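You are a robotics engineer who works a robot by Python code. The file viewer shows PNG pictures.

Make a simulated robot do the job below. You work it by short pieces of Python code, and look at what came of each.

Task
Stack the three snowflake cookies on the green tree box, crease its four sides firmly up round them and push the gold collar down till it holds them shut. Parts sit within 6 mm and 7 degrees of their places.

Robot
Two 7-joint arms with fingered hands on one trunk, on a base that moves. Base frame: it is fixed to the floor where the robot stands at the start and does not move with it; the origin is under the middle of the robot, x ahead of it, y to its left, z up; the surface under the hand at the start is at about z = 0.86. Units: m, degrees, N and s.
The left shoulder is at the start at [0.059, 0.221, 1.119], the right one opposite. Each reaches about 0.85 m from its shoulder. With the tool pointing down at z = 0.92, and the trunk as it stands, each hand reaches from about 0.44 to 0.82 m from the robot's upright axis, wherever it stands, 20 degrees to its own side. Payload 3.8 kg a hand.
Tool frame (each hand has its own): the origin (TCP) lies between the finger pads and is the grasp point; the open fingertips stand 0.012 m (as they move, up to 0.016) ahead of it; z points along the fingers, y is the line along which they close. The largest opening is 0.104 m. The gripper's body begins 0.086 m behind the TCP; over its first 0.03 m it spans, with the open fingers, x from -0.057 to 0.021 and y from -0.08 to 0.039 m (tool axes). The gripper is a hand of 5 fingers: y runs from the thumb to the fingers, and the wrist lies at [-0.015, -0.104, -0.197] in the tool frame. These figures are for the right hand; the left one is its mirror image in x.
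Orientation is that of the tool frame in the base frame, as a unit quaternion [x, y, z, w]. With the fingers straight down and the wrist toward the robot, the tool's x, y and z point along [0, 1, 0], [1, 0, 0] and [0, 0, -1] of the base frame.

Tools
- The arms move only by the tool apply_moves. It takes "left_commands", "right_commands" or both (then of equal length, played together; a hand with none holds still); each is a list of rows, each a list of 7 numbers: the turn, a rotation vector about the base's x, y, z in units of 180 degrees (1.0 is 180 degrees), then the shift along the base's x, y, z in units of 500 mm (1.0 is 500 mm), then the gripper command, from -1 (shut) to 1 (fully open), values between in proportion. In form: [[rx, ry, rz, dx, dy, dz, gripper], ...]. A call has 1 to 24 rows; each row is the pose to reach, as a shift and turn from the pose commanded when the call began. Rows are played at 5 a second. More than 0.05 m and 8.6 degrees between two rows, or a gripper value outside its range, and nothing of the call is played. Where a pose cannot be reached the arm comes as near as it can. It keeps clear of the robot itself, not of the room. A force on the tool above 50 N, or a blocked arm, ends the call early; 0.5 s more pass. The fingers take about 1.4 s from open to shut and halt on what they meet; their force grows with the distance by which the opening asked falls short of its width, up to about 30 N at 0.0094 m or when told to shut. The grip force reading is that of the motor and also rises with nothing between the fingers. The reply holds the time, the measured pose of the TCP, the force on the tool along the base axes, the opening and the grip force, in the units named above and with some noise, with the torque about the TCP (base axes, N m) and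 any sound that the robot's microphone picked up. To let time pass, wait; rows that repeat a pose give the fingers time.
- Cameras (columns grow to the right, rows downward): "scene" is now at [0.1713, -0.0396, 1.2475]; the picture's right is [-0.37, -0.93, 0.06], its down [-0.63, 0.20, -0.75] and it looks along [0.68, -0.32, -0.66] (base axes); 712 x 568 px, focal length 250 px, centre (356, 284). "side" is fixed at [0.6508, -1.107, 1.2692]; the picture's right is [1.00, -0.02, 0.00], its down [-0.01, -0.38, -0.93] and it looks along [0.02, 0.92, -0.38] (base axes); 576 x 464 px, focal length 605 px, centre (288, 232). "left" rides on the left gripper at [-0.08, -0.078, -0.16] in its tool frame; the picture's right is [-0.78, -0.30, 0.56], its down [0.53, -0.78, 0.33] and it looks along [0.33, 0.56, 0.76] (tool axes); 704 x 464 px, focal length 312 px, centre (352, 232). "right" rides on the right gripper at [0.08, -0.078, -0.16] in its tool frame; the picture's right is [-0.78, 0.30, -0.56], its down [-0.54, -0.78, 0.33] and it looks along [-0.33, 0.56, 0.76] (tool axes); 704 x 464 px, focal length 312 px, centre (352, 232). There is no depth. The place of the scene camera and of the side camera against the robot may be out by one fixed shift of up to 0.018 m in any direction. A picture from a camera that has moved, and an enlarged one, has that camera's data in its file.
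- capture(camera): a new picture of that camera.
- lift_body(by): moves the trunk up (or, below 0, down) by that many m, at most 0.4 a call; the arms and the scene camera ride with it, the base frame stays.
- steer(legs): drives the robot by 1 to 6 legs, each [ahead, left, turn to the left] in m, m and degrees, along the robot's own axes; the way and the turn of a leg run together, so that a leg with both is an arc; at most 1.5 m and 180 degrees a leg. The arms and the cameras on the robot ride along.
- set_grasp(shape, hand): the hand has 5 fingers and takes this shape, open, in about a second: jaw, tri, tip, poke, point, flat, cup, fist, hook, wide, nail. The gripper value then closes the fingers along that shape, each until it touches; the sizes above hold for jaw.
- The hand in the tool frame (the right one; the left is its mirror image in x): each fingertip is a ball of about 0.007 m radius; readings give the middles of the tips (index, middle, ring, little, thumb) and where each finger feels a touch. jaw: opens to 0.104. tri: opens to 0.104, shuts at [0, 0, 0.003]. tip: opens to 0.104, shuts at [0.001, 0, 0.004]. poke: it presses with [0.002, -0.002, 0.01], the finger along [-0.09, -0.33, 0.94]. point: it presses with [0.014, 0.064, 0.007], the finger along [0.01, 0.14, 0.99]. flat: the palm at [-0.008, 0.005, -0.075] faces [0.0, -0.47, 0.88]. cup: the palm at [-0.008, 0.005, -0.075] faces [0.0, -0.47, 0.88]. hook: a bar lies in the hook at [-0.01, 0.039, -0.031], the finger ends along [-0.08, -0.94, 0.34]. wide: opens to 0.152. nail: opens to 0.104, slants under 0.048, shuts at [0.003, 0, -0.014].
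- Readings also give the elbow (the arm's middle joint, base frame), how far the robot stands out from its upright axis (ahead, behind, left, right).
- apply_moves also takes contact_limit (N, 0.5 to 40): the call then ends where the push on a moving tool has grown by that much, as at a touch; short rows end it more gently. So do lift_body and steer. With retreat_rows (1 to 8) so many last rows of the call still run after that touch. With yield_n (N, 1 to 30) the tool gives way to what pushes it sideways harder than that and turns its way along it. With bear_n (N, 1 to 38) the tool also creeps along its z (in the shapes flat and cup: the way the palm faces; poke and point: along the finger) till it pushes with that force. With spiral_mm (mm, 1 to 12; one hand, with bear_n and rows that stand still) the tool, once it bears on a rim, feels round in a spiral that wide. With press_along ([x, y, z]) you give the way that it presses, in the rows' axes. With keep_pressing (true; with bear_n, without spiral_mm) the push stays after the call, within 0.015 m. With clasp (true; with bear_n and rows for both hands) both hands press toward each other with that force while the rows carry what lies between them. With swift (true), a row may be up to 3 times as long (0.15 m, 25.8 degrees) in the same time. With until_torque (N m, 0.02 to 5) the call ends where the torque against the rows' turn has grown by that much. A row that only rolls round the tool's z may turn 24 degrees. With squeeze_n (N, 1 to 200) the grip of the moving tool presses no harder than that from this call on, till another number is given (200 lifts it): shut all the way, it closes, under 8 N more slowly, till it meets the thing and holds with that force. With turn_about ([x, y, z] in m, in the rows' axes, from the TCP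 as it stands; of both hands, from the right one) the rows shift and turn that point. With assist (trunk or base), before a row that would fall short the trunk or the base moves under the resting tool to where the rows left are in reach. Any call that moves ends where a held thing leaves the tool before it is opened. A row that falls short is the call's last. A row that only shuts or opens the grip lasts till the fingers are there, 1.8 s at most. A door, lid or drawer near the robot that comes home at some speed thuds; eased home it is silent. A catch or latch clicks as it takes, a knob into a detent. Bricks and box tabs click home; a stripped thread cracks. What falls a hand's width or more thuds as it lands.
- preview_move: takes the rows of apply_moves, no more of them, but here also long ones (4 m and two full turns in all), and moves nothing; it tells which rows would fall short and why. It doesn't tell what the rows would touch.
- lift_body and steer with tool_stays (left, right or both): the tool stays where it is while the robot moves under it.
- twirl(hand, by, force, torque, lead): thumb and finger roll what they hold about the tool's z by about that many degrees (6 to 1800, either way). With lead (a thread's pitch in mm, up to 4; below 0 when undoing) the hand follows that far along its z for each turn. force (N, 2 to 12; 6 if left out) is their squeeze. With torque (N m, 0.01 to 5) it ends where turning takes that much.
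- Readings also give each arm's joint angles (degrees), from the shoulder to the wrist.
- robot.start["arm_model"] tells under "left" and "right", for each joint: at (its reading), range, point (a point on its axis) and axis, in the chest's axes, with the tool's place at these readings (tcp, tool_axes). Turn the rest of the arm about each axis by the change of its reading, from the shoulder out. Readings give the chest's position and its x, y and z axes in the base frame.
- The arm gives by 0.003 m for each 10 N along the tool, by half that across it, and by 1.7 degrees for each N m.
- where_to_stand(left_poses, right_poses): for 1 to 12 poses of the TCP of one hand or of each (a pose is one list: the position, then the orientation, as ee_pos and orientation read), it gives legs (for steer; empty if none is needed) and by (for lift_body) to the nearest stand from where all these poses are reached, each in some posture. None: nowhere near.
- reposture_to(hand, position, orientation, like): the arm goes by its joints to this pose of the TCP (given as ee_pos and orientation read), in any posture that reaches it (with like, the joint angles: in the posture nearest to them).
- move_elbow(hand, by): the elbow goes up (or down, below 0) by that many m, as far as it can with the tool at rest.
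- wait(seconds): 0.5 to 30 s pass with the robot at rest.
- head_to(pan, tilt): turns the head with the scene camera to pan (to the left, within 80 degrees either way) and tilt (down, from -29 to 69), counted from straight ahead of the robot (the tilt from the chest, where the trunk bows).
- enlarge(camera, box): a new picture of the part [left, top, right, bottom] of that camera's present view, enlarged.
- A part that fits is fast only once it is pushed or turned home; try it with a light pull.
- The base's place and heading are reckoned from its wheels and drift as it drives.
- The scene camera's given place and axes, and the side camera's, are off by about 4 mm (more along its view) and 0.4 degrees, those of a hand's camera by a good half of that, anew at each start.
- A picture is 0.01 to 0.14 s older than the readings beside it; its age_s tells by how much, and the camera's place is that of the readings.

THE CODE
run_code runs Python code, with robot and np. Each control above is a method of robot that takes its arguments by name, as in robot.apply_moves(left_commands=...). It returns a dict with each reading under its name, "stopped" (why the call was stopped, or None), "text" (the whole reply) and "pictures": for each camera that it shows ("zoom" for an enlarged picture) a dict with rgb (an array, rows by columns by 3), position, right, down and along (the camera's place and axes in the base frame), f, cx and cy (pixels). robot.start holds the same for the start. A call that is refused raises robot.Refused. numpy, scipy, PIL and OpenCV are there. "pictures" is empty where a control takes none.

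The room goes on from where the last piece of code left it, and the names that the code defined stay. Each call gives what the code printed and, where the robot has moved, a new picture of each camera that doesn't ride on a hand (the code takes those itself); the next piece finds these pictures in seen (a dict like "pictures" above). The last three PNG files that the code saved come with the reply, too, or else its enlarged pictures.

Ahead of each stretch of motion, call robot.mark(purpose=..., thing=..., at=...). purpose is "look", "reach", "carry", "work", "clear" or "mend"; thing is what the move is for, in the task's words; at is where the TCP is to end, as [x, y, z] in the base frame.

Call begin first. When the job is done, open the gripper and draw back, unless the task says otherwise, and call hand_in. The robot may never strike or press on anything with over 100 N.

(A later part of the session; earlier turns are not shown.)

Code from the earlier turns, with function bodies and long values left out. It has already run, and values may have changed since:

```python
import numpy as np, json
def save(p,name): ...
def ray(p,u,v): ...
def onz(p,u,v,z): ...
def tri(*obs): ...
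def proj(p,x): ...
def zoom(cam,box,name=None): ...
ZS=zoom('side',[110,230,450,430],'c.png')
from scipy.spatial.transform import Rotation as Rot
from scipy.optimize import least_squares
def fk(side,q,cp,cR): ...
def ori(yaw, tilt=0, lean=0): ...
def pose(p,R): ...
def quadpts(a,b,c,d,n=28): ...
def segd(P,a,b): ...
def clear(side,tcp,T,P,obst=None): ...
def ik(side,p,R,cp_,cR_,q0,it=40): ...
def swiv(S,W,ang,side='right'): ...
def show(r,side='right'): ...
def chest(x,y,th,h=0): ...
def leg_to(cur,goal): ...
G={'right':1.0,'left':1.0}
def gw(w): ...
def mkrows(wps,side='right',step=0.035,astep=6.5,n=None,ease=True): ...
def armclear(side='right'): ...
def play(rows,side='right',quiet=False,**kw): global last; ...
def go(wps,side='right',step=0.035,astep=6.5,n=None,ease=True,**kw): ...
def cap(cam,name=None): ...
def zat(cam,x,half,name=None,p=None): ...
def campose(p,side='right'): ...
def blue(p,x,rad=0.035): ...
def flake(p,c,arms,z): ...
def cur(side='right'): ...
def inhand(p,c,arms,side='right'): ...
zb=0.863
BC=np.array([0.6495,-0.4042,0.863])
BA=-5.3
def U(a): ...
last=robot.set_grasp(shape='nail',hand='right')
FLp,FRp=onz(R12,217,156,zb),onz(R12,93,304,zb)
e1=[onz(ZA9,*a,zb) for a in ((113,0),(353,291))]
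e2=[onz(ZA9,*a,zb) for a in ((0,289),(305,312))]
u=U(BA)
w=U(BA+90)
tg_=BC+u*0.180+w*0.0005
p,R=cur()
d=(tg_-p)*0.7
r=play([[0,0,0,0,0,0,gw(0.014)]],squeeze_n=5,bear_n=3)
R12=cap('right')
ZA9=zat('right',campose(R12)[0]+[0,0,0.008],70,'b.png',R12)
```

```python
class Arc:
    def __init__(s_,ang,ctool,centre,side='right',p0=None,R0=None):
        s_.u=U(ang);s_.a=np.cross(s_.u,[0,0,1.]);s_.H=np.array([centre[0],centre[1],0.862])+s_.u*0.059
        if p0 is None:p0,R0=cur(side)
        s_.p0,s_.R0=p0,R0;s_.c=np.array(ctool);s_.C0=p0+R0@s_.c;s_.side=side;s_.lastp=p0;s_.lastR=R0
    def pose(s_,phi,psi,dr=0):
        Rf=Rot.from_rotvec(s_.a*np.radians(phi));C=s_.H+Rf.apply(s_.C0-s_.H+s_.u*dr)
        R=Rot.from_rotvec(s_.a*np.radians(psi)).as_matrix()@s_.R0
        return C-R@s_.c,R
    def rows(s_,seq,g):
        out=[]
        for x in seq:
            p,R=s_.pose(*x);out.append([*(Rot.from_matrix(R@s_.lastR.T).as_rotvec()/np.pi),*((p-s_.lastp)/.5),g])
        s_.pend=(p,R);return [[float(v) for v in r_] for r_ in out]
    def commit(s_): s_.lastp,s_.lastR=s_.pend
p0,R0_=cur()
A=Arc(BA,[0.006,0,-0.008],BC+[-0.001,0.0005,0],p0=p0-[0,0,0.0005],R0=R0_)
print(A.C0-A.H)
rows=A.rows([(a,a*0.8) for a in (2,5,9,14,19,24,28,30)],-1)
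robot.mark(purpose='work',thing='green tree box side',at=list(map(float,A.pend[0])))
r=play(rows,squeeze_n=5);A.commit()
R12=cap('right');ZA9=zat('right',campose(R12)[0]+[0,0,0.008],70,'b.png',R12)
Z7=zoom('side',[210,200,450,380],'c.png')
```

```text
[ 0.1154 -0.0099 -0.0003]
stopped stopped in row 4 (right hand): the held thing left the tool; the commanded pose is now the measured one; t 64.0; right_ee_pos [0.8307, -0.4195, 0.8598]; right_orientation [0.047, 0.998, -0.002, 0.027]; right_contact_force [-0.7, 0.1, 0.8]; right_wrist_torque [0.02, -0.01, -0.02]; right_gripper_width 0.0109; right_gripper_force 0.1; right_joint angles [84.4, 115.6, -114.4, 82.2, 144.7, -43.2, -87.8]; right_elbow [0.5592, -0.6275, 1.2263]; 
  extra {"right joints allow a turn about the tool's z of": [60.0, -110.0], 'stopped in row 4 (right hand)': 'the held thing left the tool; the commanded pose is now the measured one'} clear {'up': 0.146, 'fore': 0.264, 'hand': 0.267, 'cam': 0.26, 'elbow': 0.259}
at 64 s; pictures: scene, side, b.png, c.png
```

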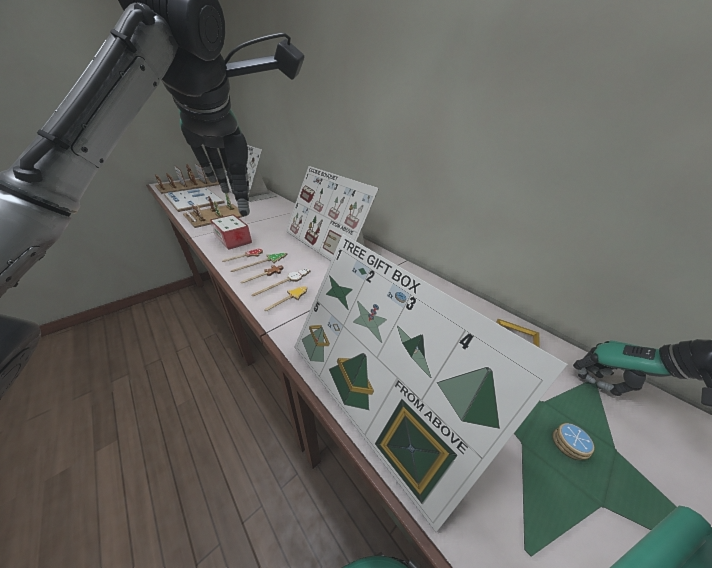

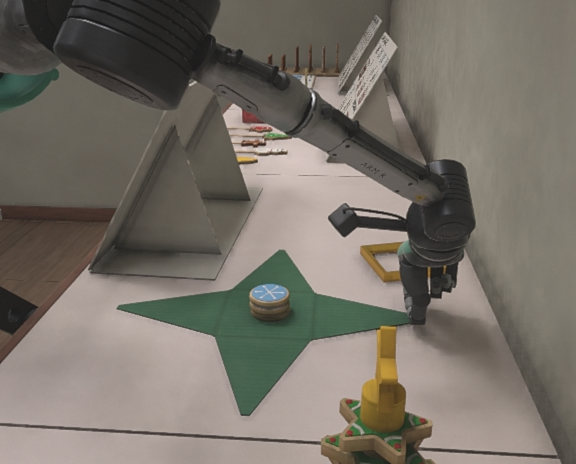

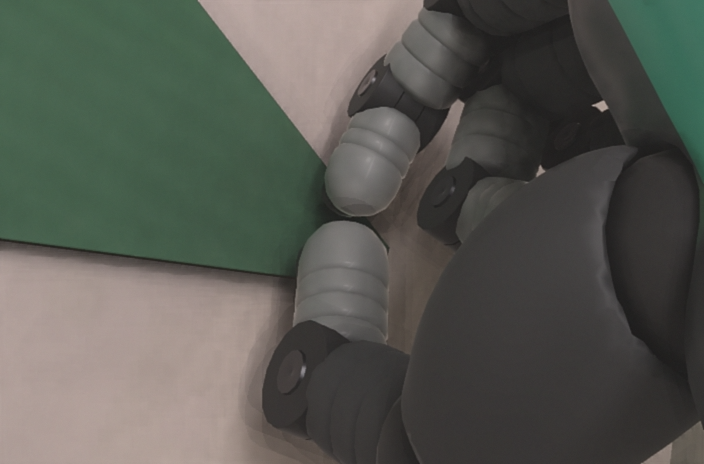

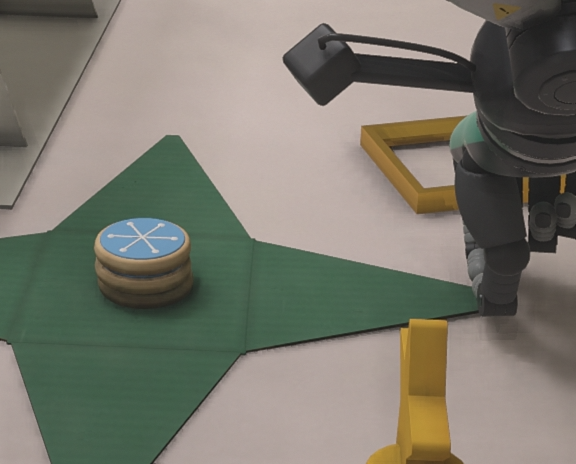

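```python
def edges(p,e1,e2,z=0.863):
    a=[onz(p,*x,z) for x in e1];b=[onz(p,*x,z) for x in e2]
    d1=(a[1]-a[0])/np.linalg.norm(a[1]-a[0]);d2=(b[1]-b[0])/np.linalg.norm(b[1]-b[0])
    s_=np.linalg.lstsq(np.c_[d1[:2],-d2[:2]],(b[0]-a[0])[:2],rcond=None)[0];ap=a[0]+d1*s_[0];ax=(d1+d2)/np.linalg.norm(d1+d2)
    return ap,np.degrees(np.arctan2(ax[1],ax[0])),np.degrees(np.arccos(d1@d2))/2
ap,an,ha=edges(ZA9,[(197,0),(325,165)],[(0,239),(295,276)]);print(ap,an,ha)
tg_=ap-U(an)*0.034
robot.mark(purpose='mend',thing='green tree box side',at=[float(tg_[0]),float(tg_[1]),0.858])
go([([tg_[0],tg_[1],0.861],ori(an+90),gw(0.04))],n=3)
R12=cap('right','a.png');ZA9=zat('right',campose(R12)[0]+[0,0,0.008],70,'b.png',R12)
Z7=zoom('side',[200,265,340,355],'c.png')
print(last['right_fingertips'])
```

```text
[ 0.8532 -0.4206  0.863 ] -4.707986126897723 21.067415620419816
stopped None; t 65.4; right_ee_pos [0.8193, -0.4188, 0.8601]; right_orientation [0.043, 0.999, 0.0, -0.001]; right_contact_force [-0.1, -0.4, 0.3]; right_wrist_torque [-0.02, -0.03, 0.01]; right_gripper_width 0.0386; right_gripper_force 0.1; right_joint angles [84.4, 114.9, -114.9, 81.3, 145.7, -46.0, -87.0]; right_elbow [0.5645, -0.6252, 1.2234]; 
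  extra {"right joints allow a turn about the tool's z of": [70.0, -110.0]} clear {'up': 0.146, 'fore': 0.262, 'hand': 0.261, 'cam': 0.26, 'elbow': 0.256}
[[0.0018, 0.0267, -0.0134], [-0.0096, -0.0037, -0.0467], [-0.0244, -0.0072, -0.0549], [-0.036, -0.0084, -0.0618], [0.0023, -0.027, -0.0144]]
at 65 s; pictures: scene, side, a.png, b.png, c.png
```

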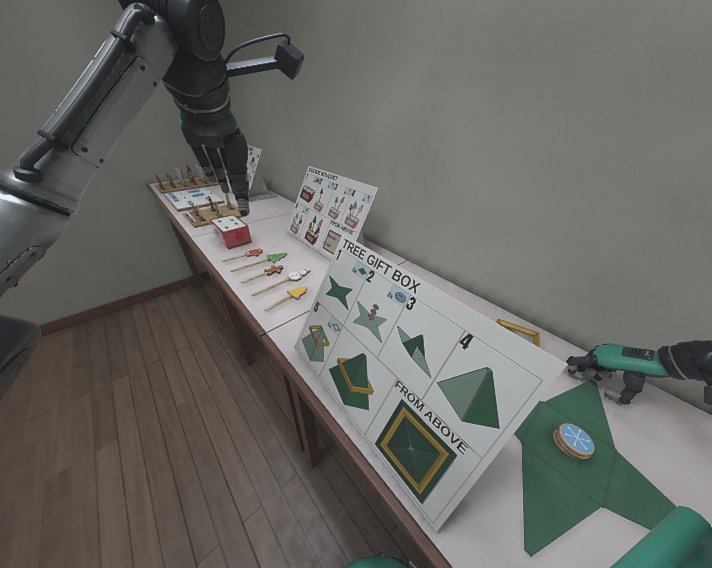

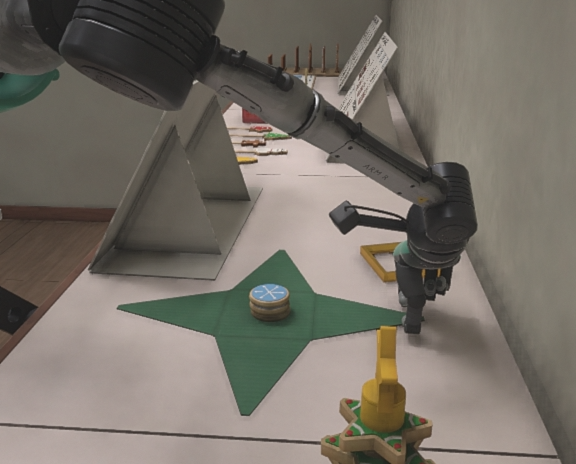

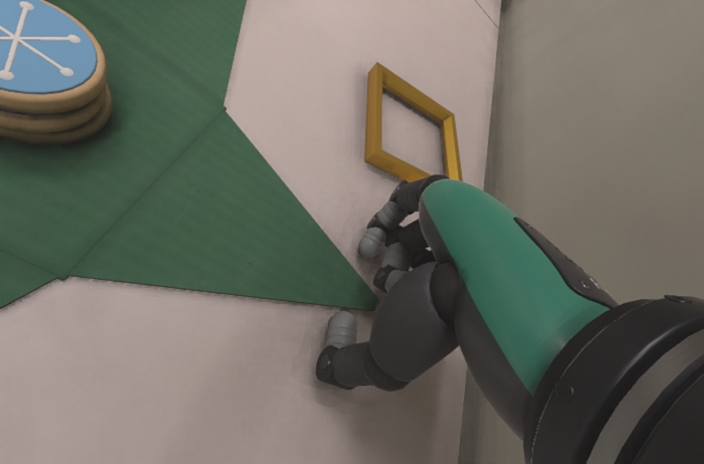

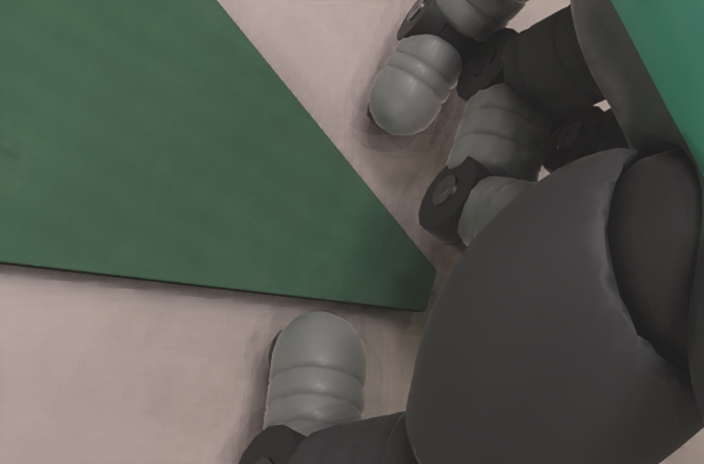

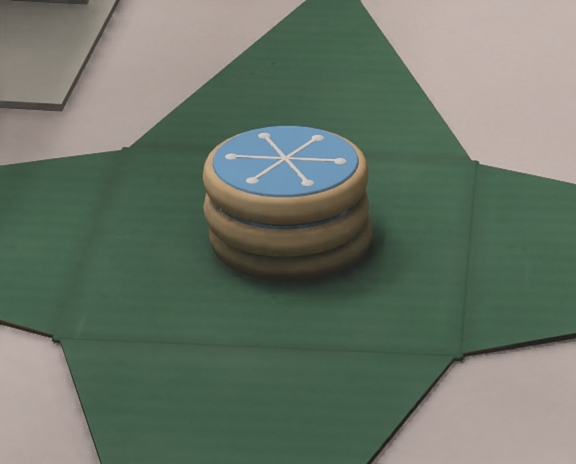

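```python
zs=0.8715
cs_=np.array([onz(Z7,*a,zs) for a in ((124,149),(476,161),(459,359),(56,339))]);print(np.linalg.norm(cs_-np.roll(cs_,1,0),axis=1),cs_.mean(0))
print('top',onz(Z7,285,158,zs+0.0305)-cs_.mean(0),'bottom',onz(Z7,290.5,233,zs+0.0045)-cs_.mean(0))
ap,an,ha=edges(ZA9,[(218,0),(436,269)],[(0,262),(420,308)]);print(ap,an,ha)
t,R=campose(ZA9);print(R.T@(ap-t))
for f_ in (0,4): print(proj(ZA9,t+R@np.array(last['right_fingertips'][f_])))
```

```text
[0.1207 0.12   0.1229 0.1196] [ 0.6394 -0.4166  0.8715]
top [0.0022 0.0011 0.0305] bottom [ 0.0036 -0.0003  0.0045]
[ 0.853  -0.4209  0.863 ] -4.78159085877348 21.150328764121646
[-0.0337  0.0017 -0.0022]
[402.8307 100.0026]
[314.4748 366.624 ]
at 65 s; pictures: none, as the robot has not moved
```

```python
sh=U(an+90)*0.0012+U(an)*0.002
r=play([[0,0,0,sh[0]/.5,sh[1]/.5,-0.003/.5,gw(0.035)],[0,0,0,sh[0]/.5,sh[1]/.5,-0.0055/.5,gw(0.035)]],quiet=True)
r=play([[0,0,0,0,0,0,gw(0.035)]]*4,bear_n=8,keep_pressing=True)
print(r['right_fingertips'],cur()[0])
R12=cap('right');ZA9=zat('right',campose(R12)[0]+[0,0,0.008],40,'b.png',R12)
Z7=zoom('side',[375,285,445,345],'c.png')
Z8=zat('scene',campose(R12)[0]+[0,0,0.008],25,'a.png')
```

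```text
stopped None; t 67.6; right_ee_pos [0.82, -0.4162, 0.853]; right_orientation [0.044, 0.999, 0.002, -0.001]; right_contact_force [-1.1, -1.8, 7.9]; right_wrist_torque [0.01, 0.03, -0.01]; right_gripper_width 0.0346; right_gripper_force 0.0; right_joint angles [85.5, 113.8, -116.8, 80.1, 146.9, -45.5, -88.2]; right_elbow [0.5655, -0.623, 1.2227]; 
  extra {'left_mean force': [0.24, 0.27, 0.03], 'right_mean force': [-0.44, -0.59, 5.92], 'right_still pressing with': 8, 'right_touch': [[0.0048, 0.0196, -0.0068], None, None, None, [-0.0011, -0.0259, -0.0065]], "right joints allow a turn about the tool's z of": [70.0, -110.0]} clear {'up': 0.146, 'fore': 0.261, 'hand': 0.26, 'cam': 0.257, 'elbow': 0.253}
[[0.0014, 0.0237, -0.0143], [-0.0095, -0.0038, -0.0465], [-0.0251, -0.0075, -0.055], [-0.036, -0.0084, -0.0618], [0.0006, -0.0244, -0.0152]] [ 0.8205 -0.4163  0.8532]
at 68 s; pictures: scene, side, b.png, c.png, a.png
```

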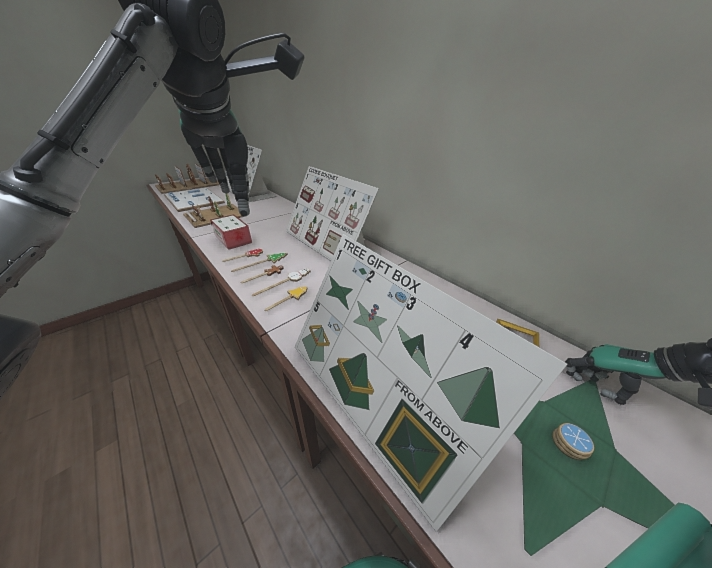

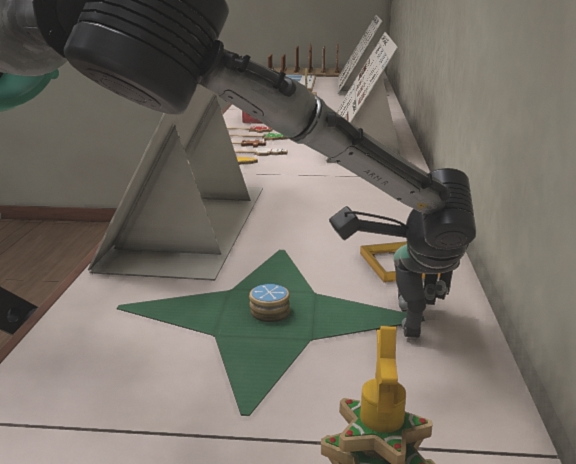

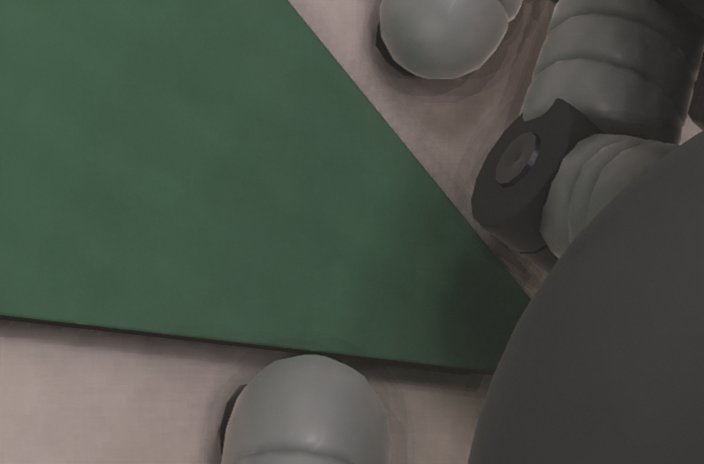

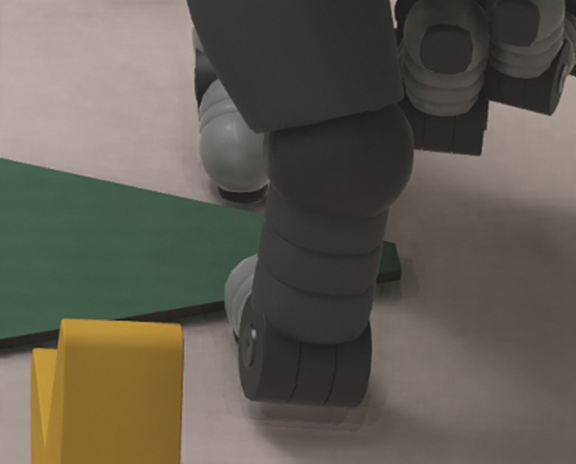

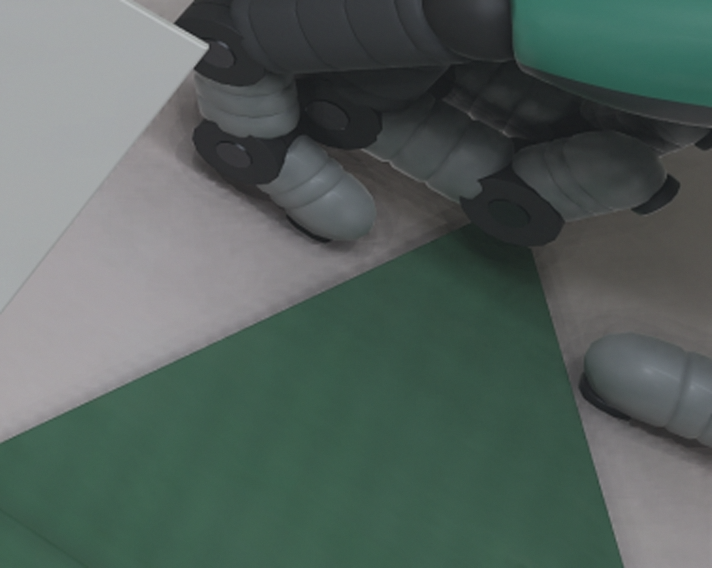

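```python
Zprev=ZA9
r=play([[0,0,0,0,0,0,gw(0.031)],[0,0,0,0,0,0,gw(0.027)],[0,0,0,0,0,0,gw(0.023)],[0,0,0,0,0,0,gw(0.020)],[0,0,0,0,0,0,gw(0.020)]],bear_n=5,squeeze_n=3)
print(r['right_fingertips'],cur()[0])
R12=cap('right');ZA9=zat('right',campose(R12)[0]+[0,0,0.008],40,'b.png',R12)
Z7=zoom('side',[375,285,445,345],'c.png')
Z8=zat('scene',campose(R12)[0]+[0,0,0.008],25,'a.png')
```

```text
stopped None; t 68.7; right_ee_pos [0.821, -0.417, 0.8525]; right_orientation [0.044, 0.999, 0.0, -0.002]; right_contact_force [0.3, -0.5, 4.4]; right_wrist_torque [-0.02, -0.03, 0.03]; right_gripper_width 0.0304; right_gripper_force 3.0; right_joint angles [85.4, 113.8, -116.7, 80.1, 146.8, -45.4, -88.1]; right_elbow [0.5655, -0.623, 1.2227]; 
  extra {'left_mean force': [0.13, 0.24, 0.01], 'right_mean force': [-0.31, -0.18, 5.18], 'right_touch': [[0.0062, 0.0171, -0.008], None, None, None, [-0.0013, -0.0225, -0.0083]], "right joints allow a turn about the tool's z of": [70.0, -110.0]} clear {'up': 0.146, 'fore': 0.262, 'hand': 0.261, 'cam': 0.258, 'elbow': 0.254}
[[0.0026, 0.0205, -0.015], [-0.0091, -0.0038, -0.0531], [-0.0244, -0.0052, -0.0605], [-0.0362, -0.0065, -0.0649], [0.0017, -0.0229, -0.0166]] [ 0.8197 -0.4165  0.8532]
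at 69 s; pictures: scene, side, b.png, c.png, a.png
```

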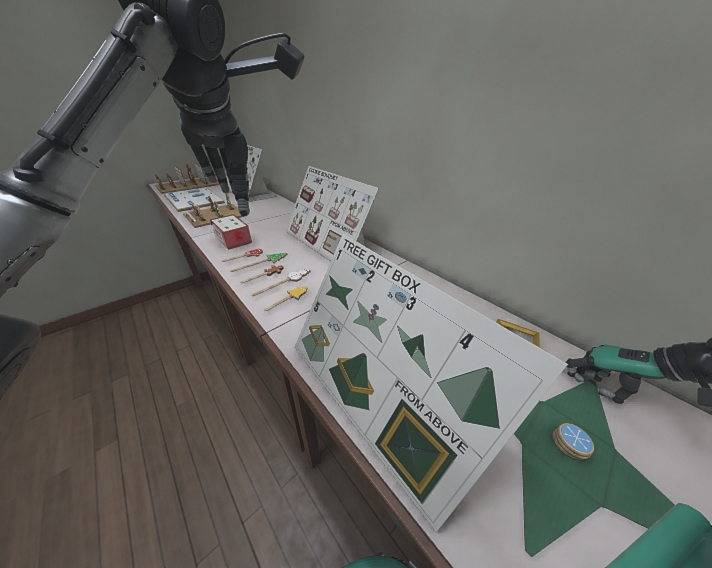

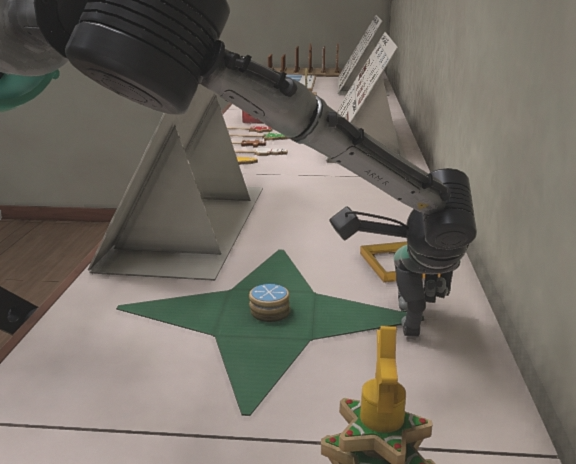

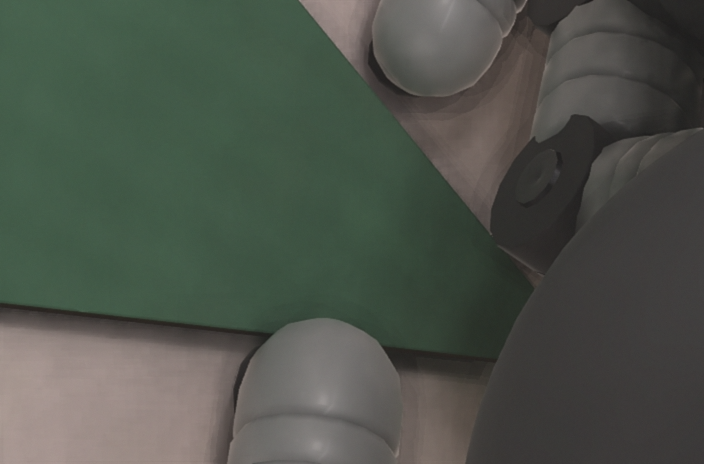

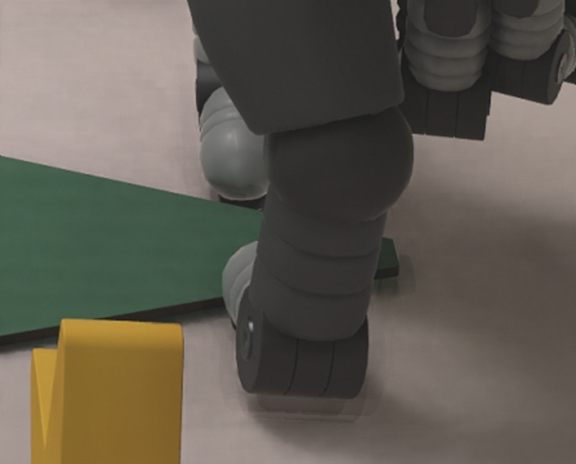

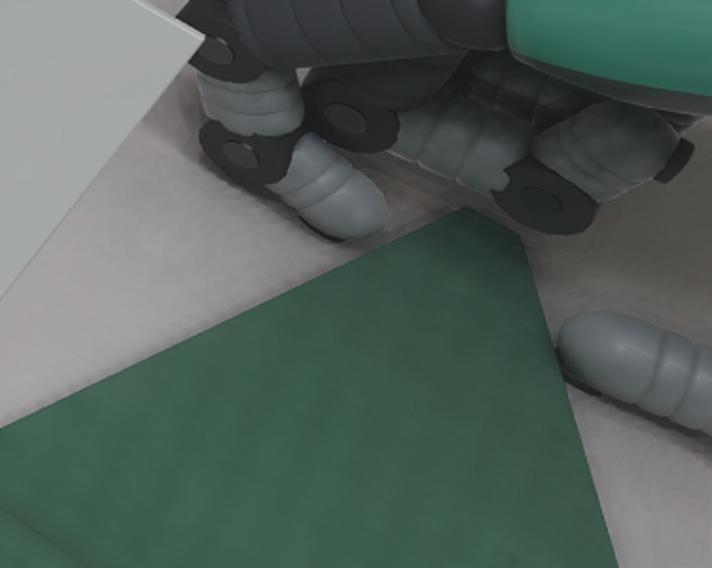

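```python
Za=zoom('side',[110,240,440,425],'a.png')
Zb=zoom('side',[395,300,435,332],'b.png')
Zc=zoom('right',[215,255,345,341],'c.png')
```

```text
at 69 s; pictures: a.png, b.png, c.png
```

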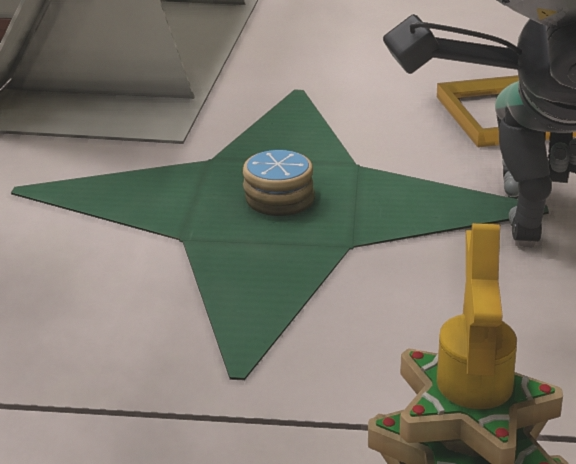

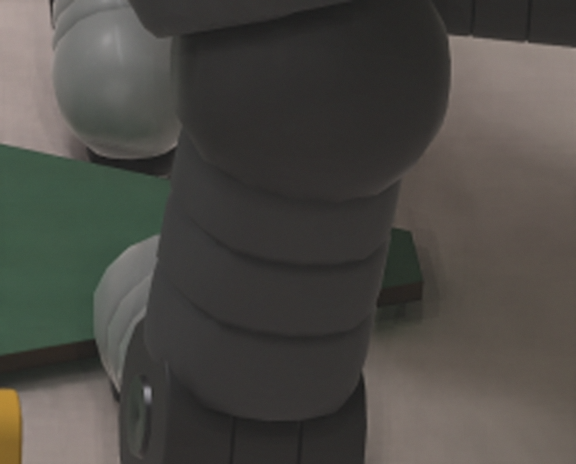

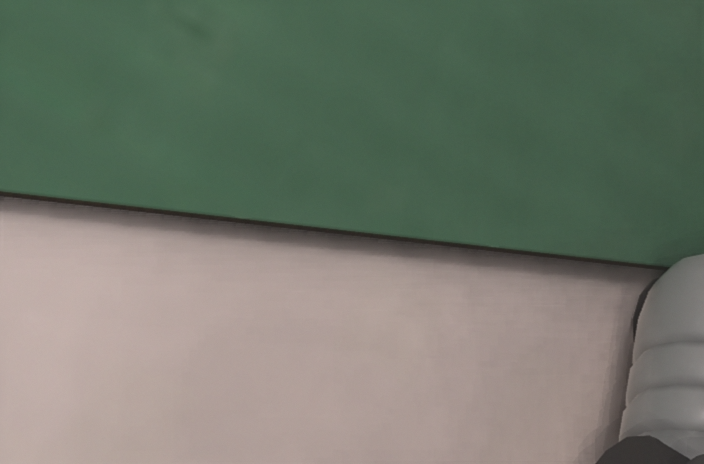

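```python
HB=0.0588;LF=0.1417;TW=0.0046
def flap_pt(b,k,phi,rho,lat=0,face=1):
    # k:0 F,1 L,2 N,3 R ; face=1 inner(top when flat), -1 outer
    u=U(b[2]+90*k);w=U(b[2]+90*k+90);f=np.radians(phi)
    d=u*np.cos(f)+np.array([0,0,np.sin(f)]);n=-u*np.sin(f)+np.array([0,0,np.cos(f)])
    return np.array([b[0],b[1],0.862])+u*HB+d*rho+w*lat+n*0.001*face
def corner(b,k): # 0 FL,1 NL,2 NR,3 FR
    return np.array([b[0],b[1],0.863])+U(b[2]+45+90*k)*HB*np.sqrt(2)
def adj(p,a):
    q=dict(p);Rr=Rot.from_rotvec(a[3:6]).as_matrix();q['position']=np.array(p['position'])+a[:3]
    for k in('right','down','along'):q[k]=Rr@np.array(p[k])
    return q
b0=[0.6495,-0.4042,-5.3]
obsS=[(corner(b0,0),(358,176)),(corner(b0,3),(354,256)),(corner(b0,2),(188,248)),(corner(b0,1),(216,169)),(flap_pt(b0,0,0,LF),(543,220)),(flap_pt(b0,3,0,LF),(241.5,381)),(flap_pt(b0,2,0,LF),(23,199)),(flap_pt(b0,1,0,LF),(300,101.5)),
(np.array([0.6857,-0.1245,0.8712]),(316,62)),(np.array([0.867,-0.0476,0.8712]),(481,35)),(np.array([0.7648,-0.5282,0.8712]),(453,293))]
f=least_squares(lambda a:np.r_[np.ravel([proj(adj(ZS,a),x)-uv for x,uv in obsS]),a[:3]/0.02,a[3:]/0.01],np.zeros(6));SA=f.x;print(SA,f.fun.round(1))
Zq=adj(Za,SA)
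ob=lambda b:[(corner(b,0),(357,165)),(corner(b,3),(352,246)),(corner(b,2),(183,239)),(corner(b,1),(210,160)),(flap_pt(b,3,0,LF),(237,377.5)),(flap_pt(b,2,0,LF),(13,189)),(flap_pt(b,1,0,LF),(299,91))]
f=least_squares(lambda b:np.ravel([proj(Zq,x)-uv for x,uv in ob(b)]),b0);bx=f.x;print(bx,f.fun.round(1))
for ph in (0,1,2): print(ph,proj(adj(Zb,SA),flap_pt(bx,0,ph,LF,TW)),proj(adj(Zb,SA),flap_pt(bx,0,ph,LF,-TW)))
```

```text
[ 0.0094  0.0168 -0.0073 -0.0033  0.0006  0.0106] [-0.6 -0.4 -1.8 -1.6  0.4 -0.8 -1.4  1.1  0.5  0.   1.7  0.9  0.1 -0.4
 -0.   0.6  0.6  0.3  0.6 -0.  -0.3  0.4  0.5  0.8 -0.4 -0.3  0.1  1.1]
[ 0.6413 -0.402  -5.0829] [ 0.3  0.5 -1.1  0.2 -0.3  0.1  0.5  0.1  0.4 -0.5  0.1  0.7  0.1 -0.9]
0 [407.9586 246.0658] [421.303  299.3092]
1 [409.8746 221.922 ] [423.2566 274.9647]
2 [411.3035 197.711 ] [424.7176 250.5514]
at 69 s; pictures: none, as the robot has not moved
```

```python
r=play([[0,0,0,0,0,0,gw(0.020)]]*5,bear_n=1.2,squeeze_n=2)
print(r['right_fingertips'],cur()[0])
R12=cap('right');ZA9=zat('right',campose(R12)[0]+[0,0,0.008],40,'a.png',R12)
r=play([[0,0,0,0,0,0.0012*i/.5,gw(0.020)] for i in range(1,6)],squeeze_n=2)
print(r['right_fingertips'],cur()[0])
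Z7=zoom('side',[375,285,445,345],'c.png')
Z8=zat('scene',campose(R12)[0]+[0,0,0.008],25,'b.png')
```

```text
stopped stopped in row 5 (right hand): the held thing left the tool; the commanded pose is now the measured one; t 70.3; right_ee_pos [0.8212, -0.4168, 0.8529]; right_orientation [0.044, 0.999, 0.0, -0.003]; right_contact_force [0.0, 0.1, 0.7]; right_wrist_torque [0.03, 0.02, -0.02]; right_gripper_width 0.0252; right_gripper_force 2.0; right_joint angles [85.3, 113.8, -116.5, 80.2, 146.6, -45.5, -87.9]; right_elbow [0.5655, -0.623, 1.2227]; 
  extra {'left_mean force': [-0.06, -0.2, 0.21], 'right_mean force': [0.12, 0.07, 2.46], 'right_touch': [[0.0055, 0.0148, -0.0092], None, None, None, [0.005, -0.0172, -0.0081]], "right joints allow a turn about the tool's z of": [70.0, -110.0], 'stopped in row 5 (right hand)': 'the held thing left the tool; the commanded pose is now the measured one'} clear {'up': 0.146, 'fore': 0.262, 'hand': 0.261, 'cam': 0.258, 'elbow': 0.254}
[[0.001, 0.0193, -0.0149], [-0.0089, -0.0036, -0.051], [-0.0251, -0.0056, -0.0602], [-0.0353, -0.0073, -0.0649], [0.0019, -0.0185, -0.0148]] [ 0.8207 -0.4164  0.8538]
stopped None; t 71.6; right_ee_pos [0.8211, -0.4166, 0.8577]; right_orientation [0.044, 0.999, 0.0, -0.003]; right_contact_force [-0.2, 0.0, 0.3]; right_wrist_torque [-0.01, -0.03, -0.01]; right_gripper_width 0.0236; right_gripper_force 1.9; right_joint angles [84.7, 114.3, -115.3, 80.9, 145.9, -45.7, -87.0]; right_elbow [0.5665, -0.6254, 1.2287]; 
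  extra {'right_touch': [[0.005, 0.0142, -0.008], None, None, None, [0.0083, -0.0141, -0.008]], "right joints allow a turn about the tool's z of": [70.0, -110.0]} clear {'up': 0.145, 'fore': 0.262, 'hand': 0.261, 'cam': 0.259, 'elbow': 0.255}
[[0.0019, 0.0191, -0.0141], [-0.0089, -0.0036, -0.051], [-0.0251, -0.0056, -0.0602], [-0.0353, -0.0073, -0.0649], [0.0016, -0.0194, -0.0152]] [ 0.8205 -0.4163  0.8565]
at 72 s; pictures: scene, side, a.png, c.png, b.png
```

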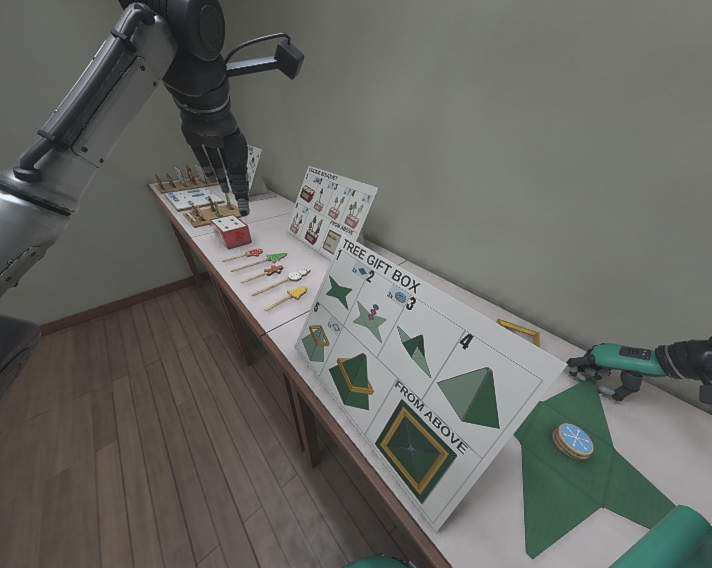

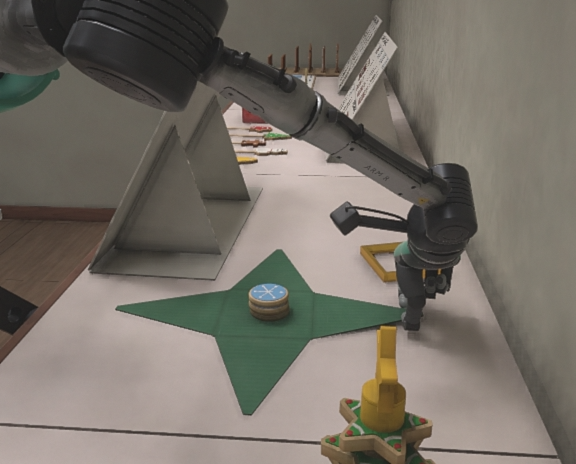

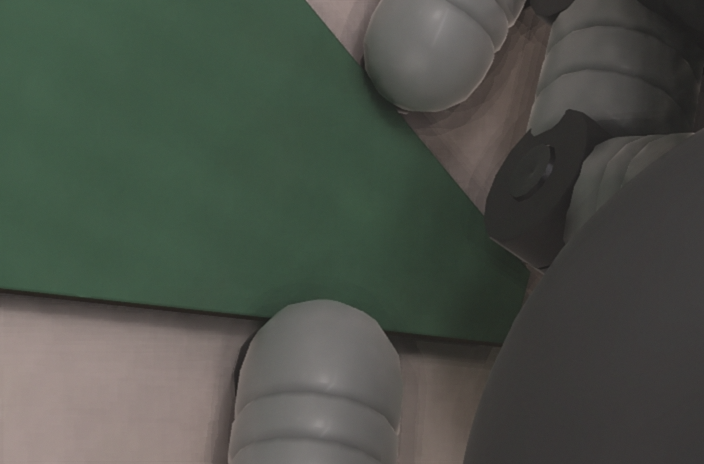

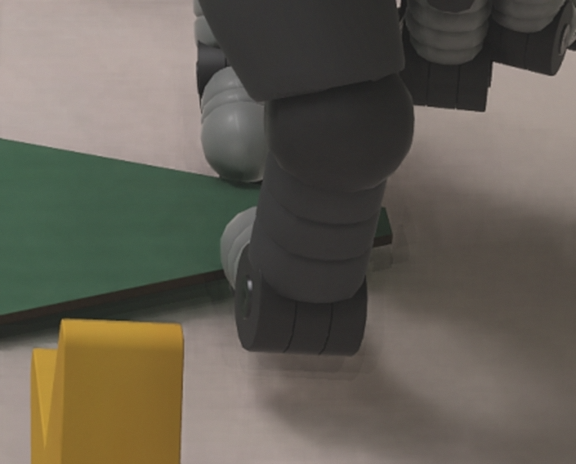

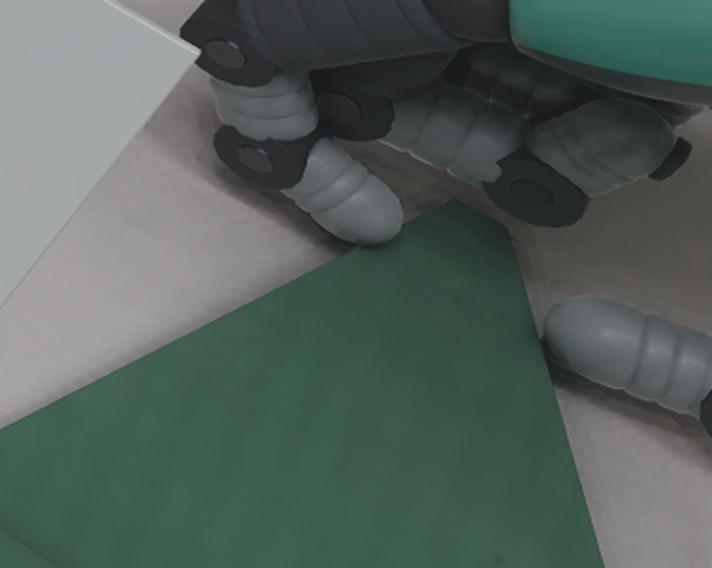

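```python
A=Arc(-4.4,[0.006,0,-0.008],[0.640,-0.402])
print(A.C0-A.H)
rows=A.rows([(a,a) for a in (1,2.5,4.5,7,10,13,16,19,22,25,27,28)],gw(0.020))
robot.mark(purpose='work',thing='green tree box side',at=list(map(float,A.pend[0])))
r=play(rows,squeeze_n=2);A.commit()
R12=cap('right');ZA9=zat('right',campose(R12)[0]+[0,0,0.008],70,'b.png',R12)
Z7=zoom('side',[210,200,450,380],'c.png')
```

```text
[ 0.1157 -0.0093  0.0025]
stopped stopped in row 12 (right hand): the held thing left the tool; the commanded pose is now the measured one; t 74.6; right_ee_pos [0.8109, -0.4154, 0.9141]; right_orientation [0.042, 0.972, -0.008, 0.231]; right_contact_force [0.2, 0.1, 0.6]; right_wrist_torque [-0.03, 0.02, 0.0]; right_gripper_width 0.0201; right_gripper_force 0.0; right_joint angles [75.1, 132.5, -106.2, 110.8, 128.2, -16.6, -84.7]; right_elbow [0.5006, -0.6701, 1.2761]; 
  extra {"right joints allow a turn about the tool's z of": [70.0, -170.0], 'stopped in row 12 (right hand)': 'the held thing left the tool; the commanded pose is now the measured one'} clear {'up': 0.149, 'fore': 0.235, 'hand': 0.237, 'cam': 0.219, 'elbow': 0.312}
at 75 s; pictures: scene, side, b.png, c.png
```

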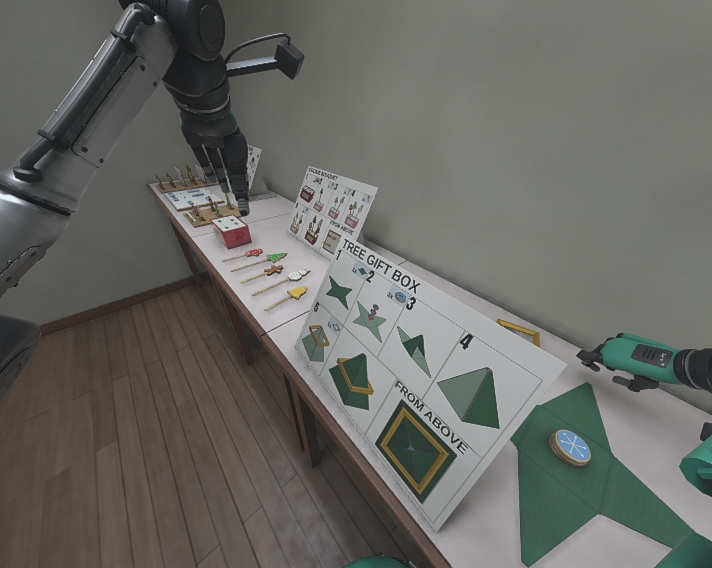

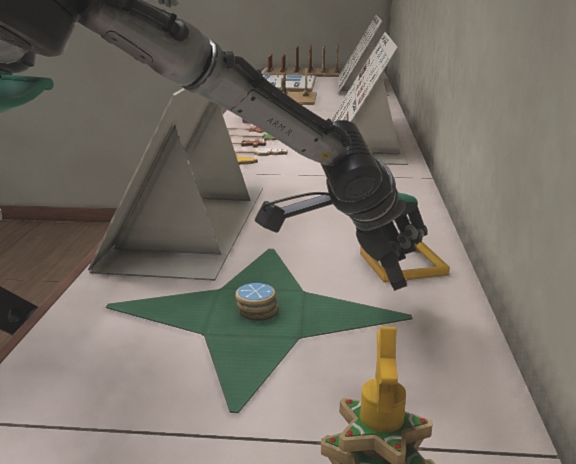

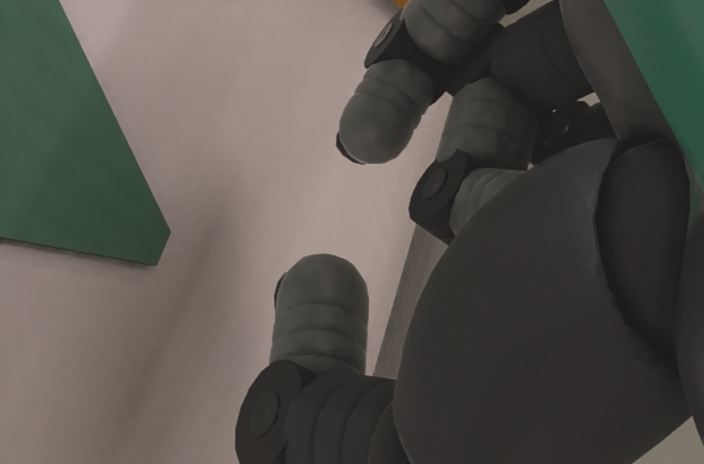

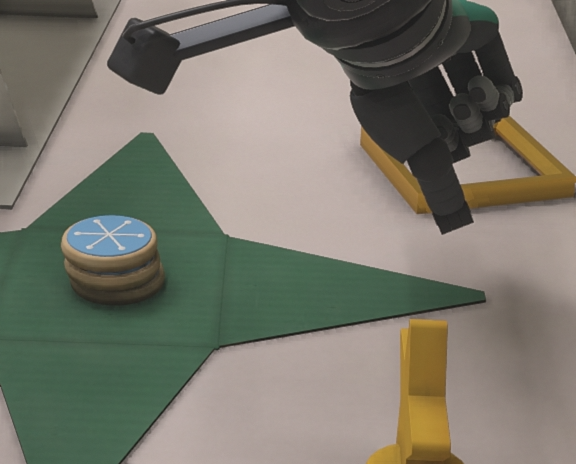

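```python
Za=zoom('side',[95,240,425,425],'a.png')
Zb=zoom('side',[190,270,320,350],'b.png')
Zc=zoom('scene',[505,385,635,525],'c.png')
```

```text
at 75 s; pictures: a.png, b.png, c.png
```

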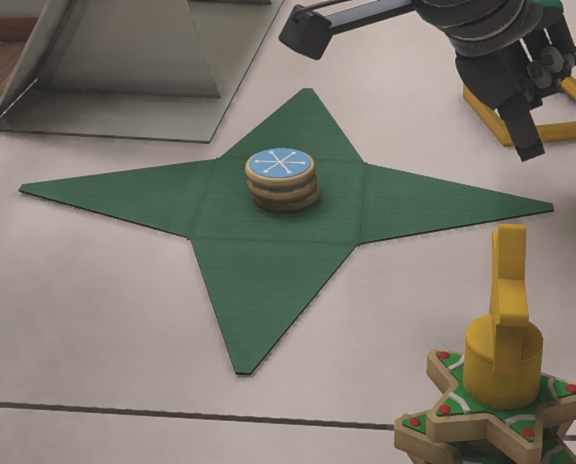

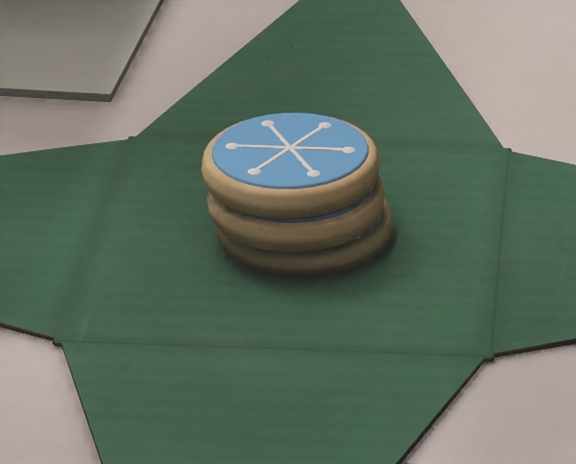

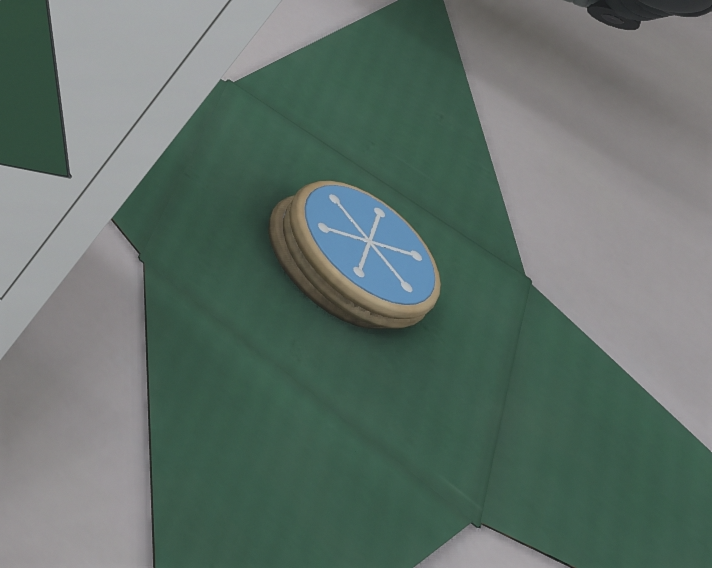

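```python
Zq=adj(Zb,SA)
f=least_squares(lambda b:np.ravel([proj(Zq,corner(b,k))-uv for k,uv in ((0,(508,149)),(1,(131,138)),(2,(56,341)),(3,(490,357)))]),bx);bx=f.x;print(bx,f.fun.round(1))
c0=np.array([bx[0],bx[1],0.863])
print('top',onz(Zq,291,148,0.863+0.0305)-c0,'mid',onz(Zq,296,207,0.863+0.0148)-c0,'bottom',onz(Zq,305,231,0.863+0.0045)-c0)
Zq=adj(Za,SA)
for k,uv in ((0,(553,206)),(1,(308,88.5)),(2,(20.5,186.5)),(3,(243.5,373))):
    f=least_squares(lambda a:proj(Zq,flap_pt(bx,k,a[0],LF))-uv,[0]);print(k,f.x,f.fun)
print(last['text'])
```

```text
[ 0.6271 -0.3995 -4.4646] [-3.2  2.9  2.3  2.2  4.6 -0.8 -3.7 -1.4]
top [-0.0011  0.0002  0.0305] mid [ 0.0003 -0.0066  0.0148] bottom [ 0.0026 -0.0026  0.0045]
0 [0.5008] [0.6794 0.0484]
1 [0.2205] [-0.3808  0.0051]
2 [1.0705] [-0.4011  0.0412]
3 [0.4274] [-0.7375  0.0292]
t: 74.6
left_ee_pos: [0.4135, 0.183, 1.2206]
left_orientation: [0.221, 0.975, -0.002, -0.001]
left_contact_force: [-0.1, 0.4, 0.1]
left_wrist_torque: [0.0, 0.04, 0.02]
left_gripper_width: 0.1035
left_gripper_force: 0.0
left_shape: jaw
left_fingertips: [[-0.0056, 0.0578, 0.0026], [0.0104, 0.0591, 0.0046], [0.0282, 0.0597, -0.0006], [0.0428, 0.0567, -0.0192], [-0.0002, -0.0594, 0.0013]]
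left_joint angles: [88.1, -0.9, -41.5, 67.8, 29.8, -105.1, 39.9]
left_elbow: [0.1043, 0.025, 1.2147]
right_ee_pos: [0.8109, -0.4154, 0.9141]
right_orientation: [0.042, 0.972, -0.008, 0.231]
right_contact_force: [0.2, 0.1, 0.6]
right_wrist_torque: [-0.03, 0.02, 0.0]
right_gripper_width: 0.0201
right_gripper_force: 0.0
right_shape: nail
right_fingertips: [[0.0036, 0.0173, -0.0144], [-0.0086, -0.0042, -0.0478], [-0.0241, -0.0082, -0.0564], [-0.0364, -0.0082, -0.0624], [0.0027, -0.0179, -0.0146]]
right_joint angles: [75.1, 132.5, -106.2, 110.8, 128.2, -16.6, -84.7]
right_elbow: [0.5006, -0.6701, 1.2761]
right joints allow a turn about the tool's z of: [70.0, -170.0]
trunk travel left (down, up): [-0.297, 0.159]
robot x, y, heading: [0.1434, -0.35, 64.4]
stands out: [0.672, 0.32, 0.343, 0.655]
chest position: [0.1399, -0.3585, 1.2257]
chest axes: [[0.4289, 0.9008, -0.0684], [-0.9029, 0.4299, 0.0003], [0.0297, 0.0616, 0.9977]]
head pan, tilt: [-21.9, 32.3]
stopped in row 12 (right hand): the held thing left the tool; the commanded pose is now the measured one
at 75 s; pictures: none, as the robot has not moved
```

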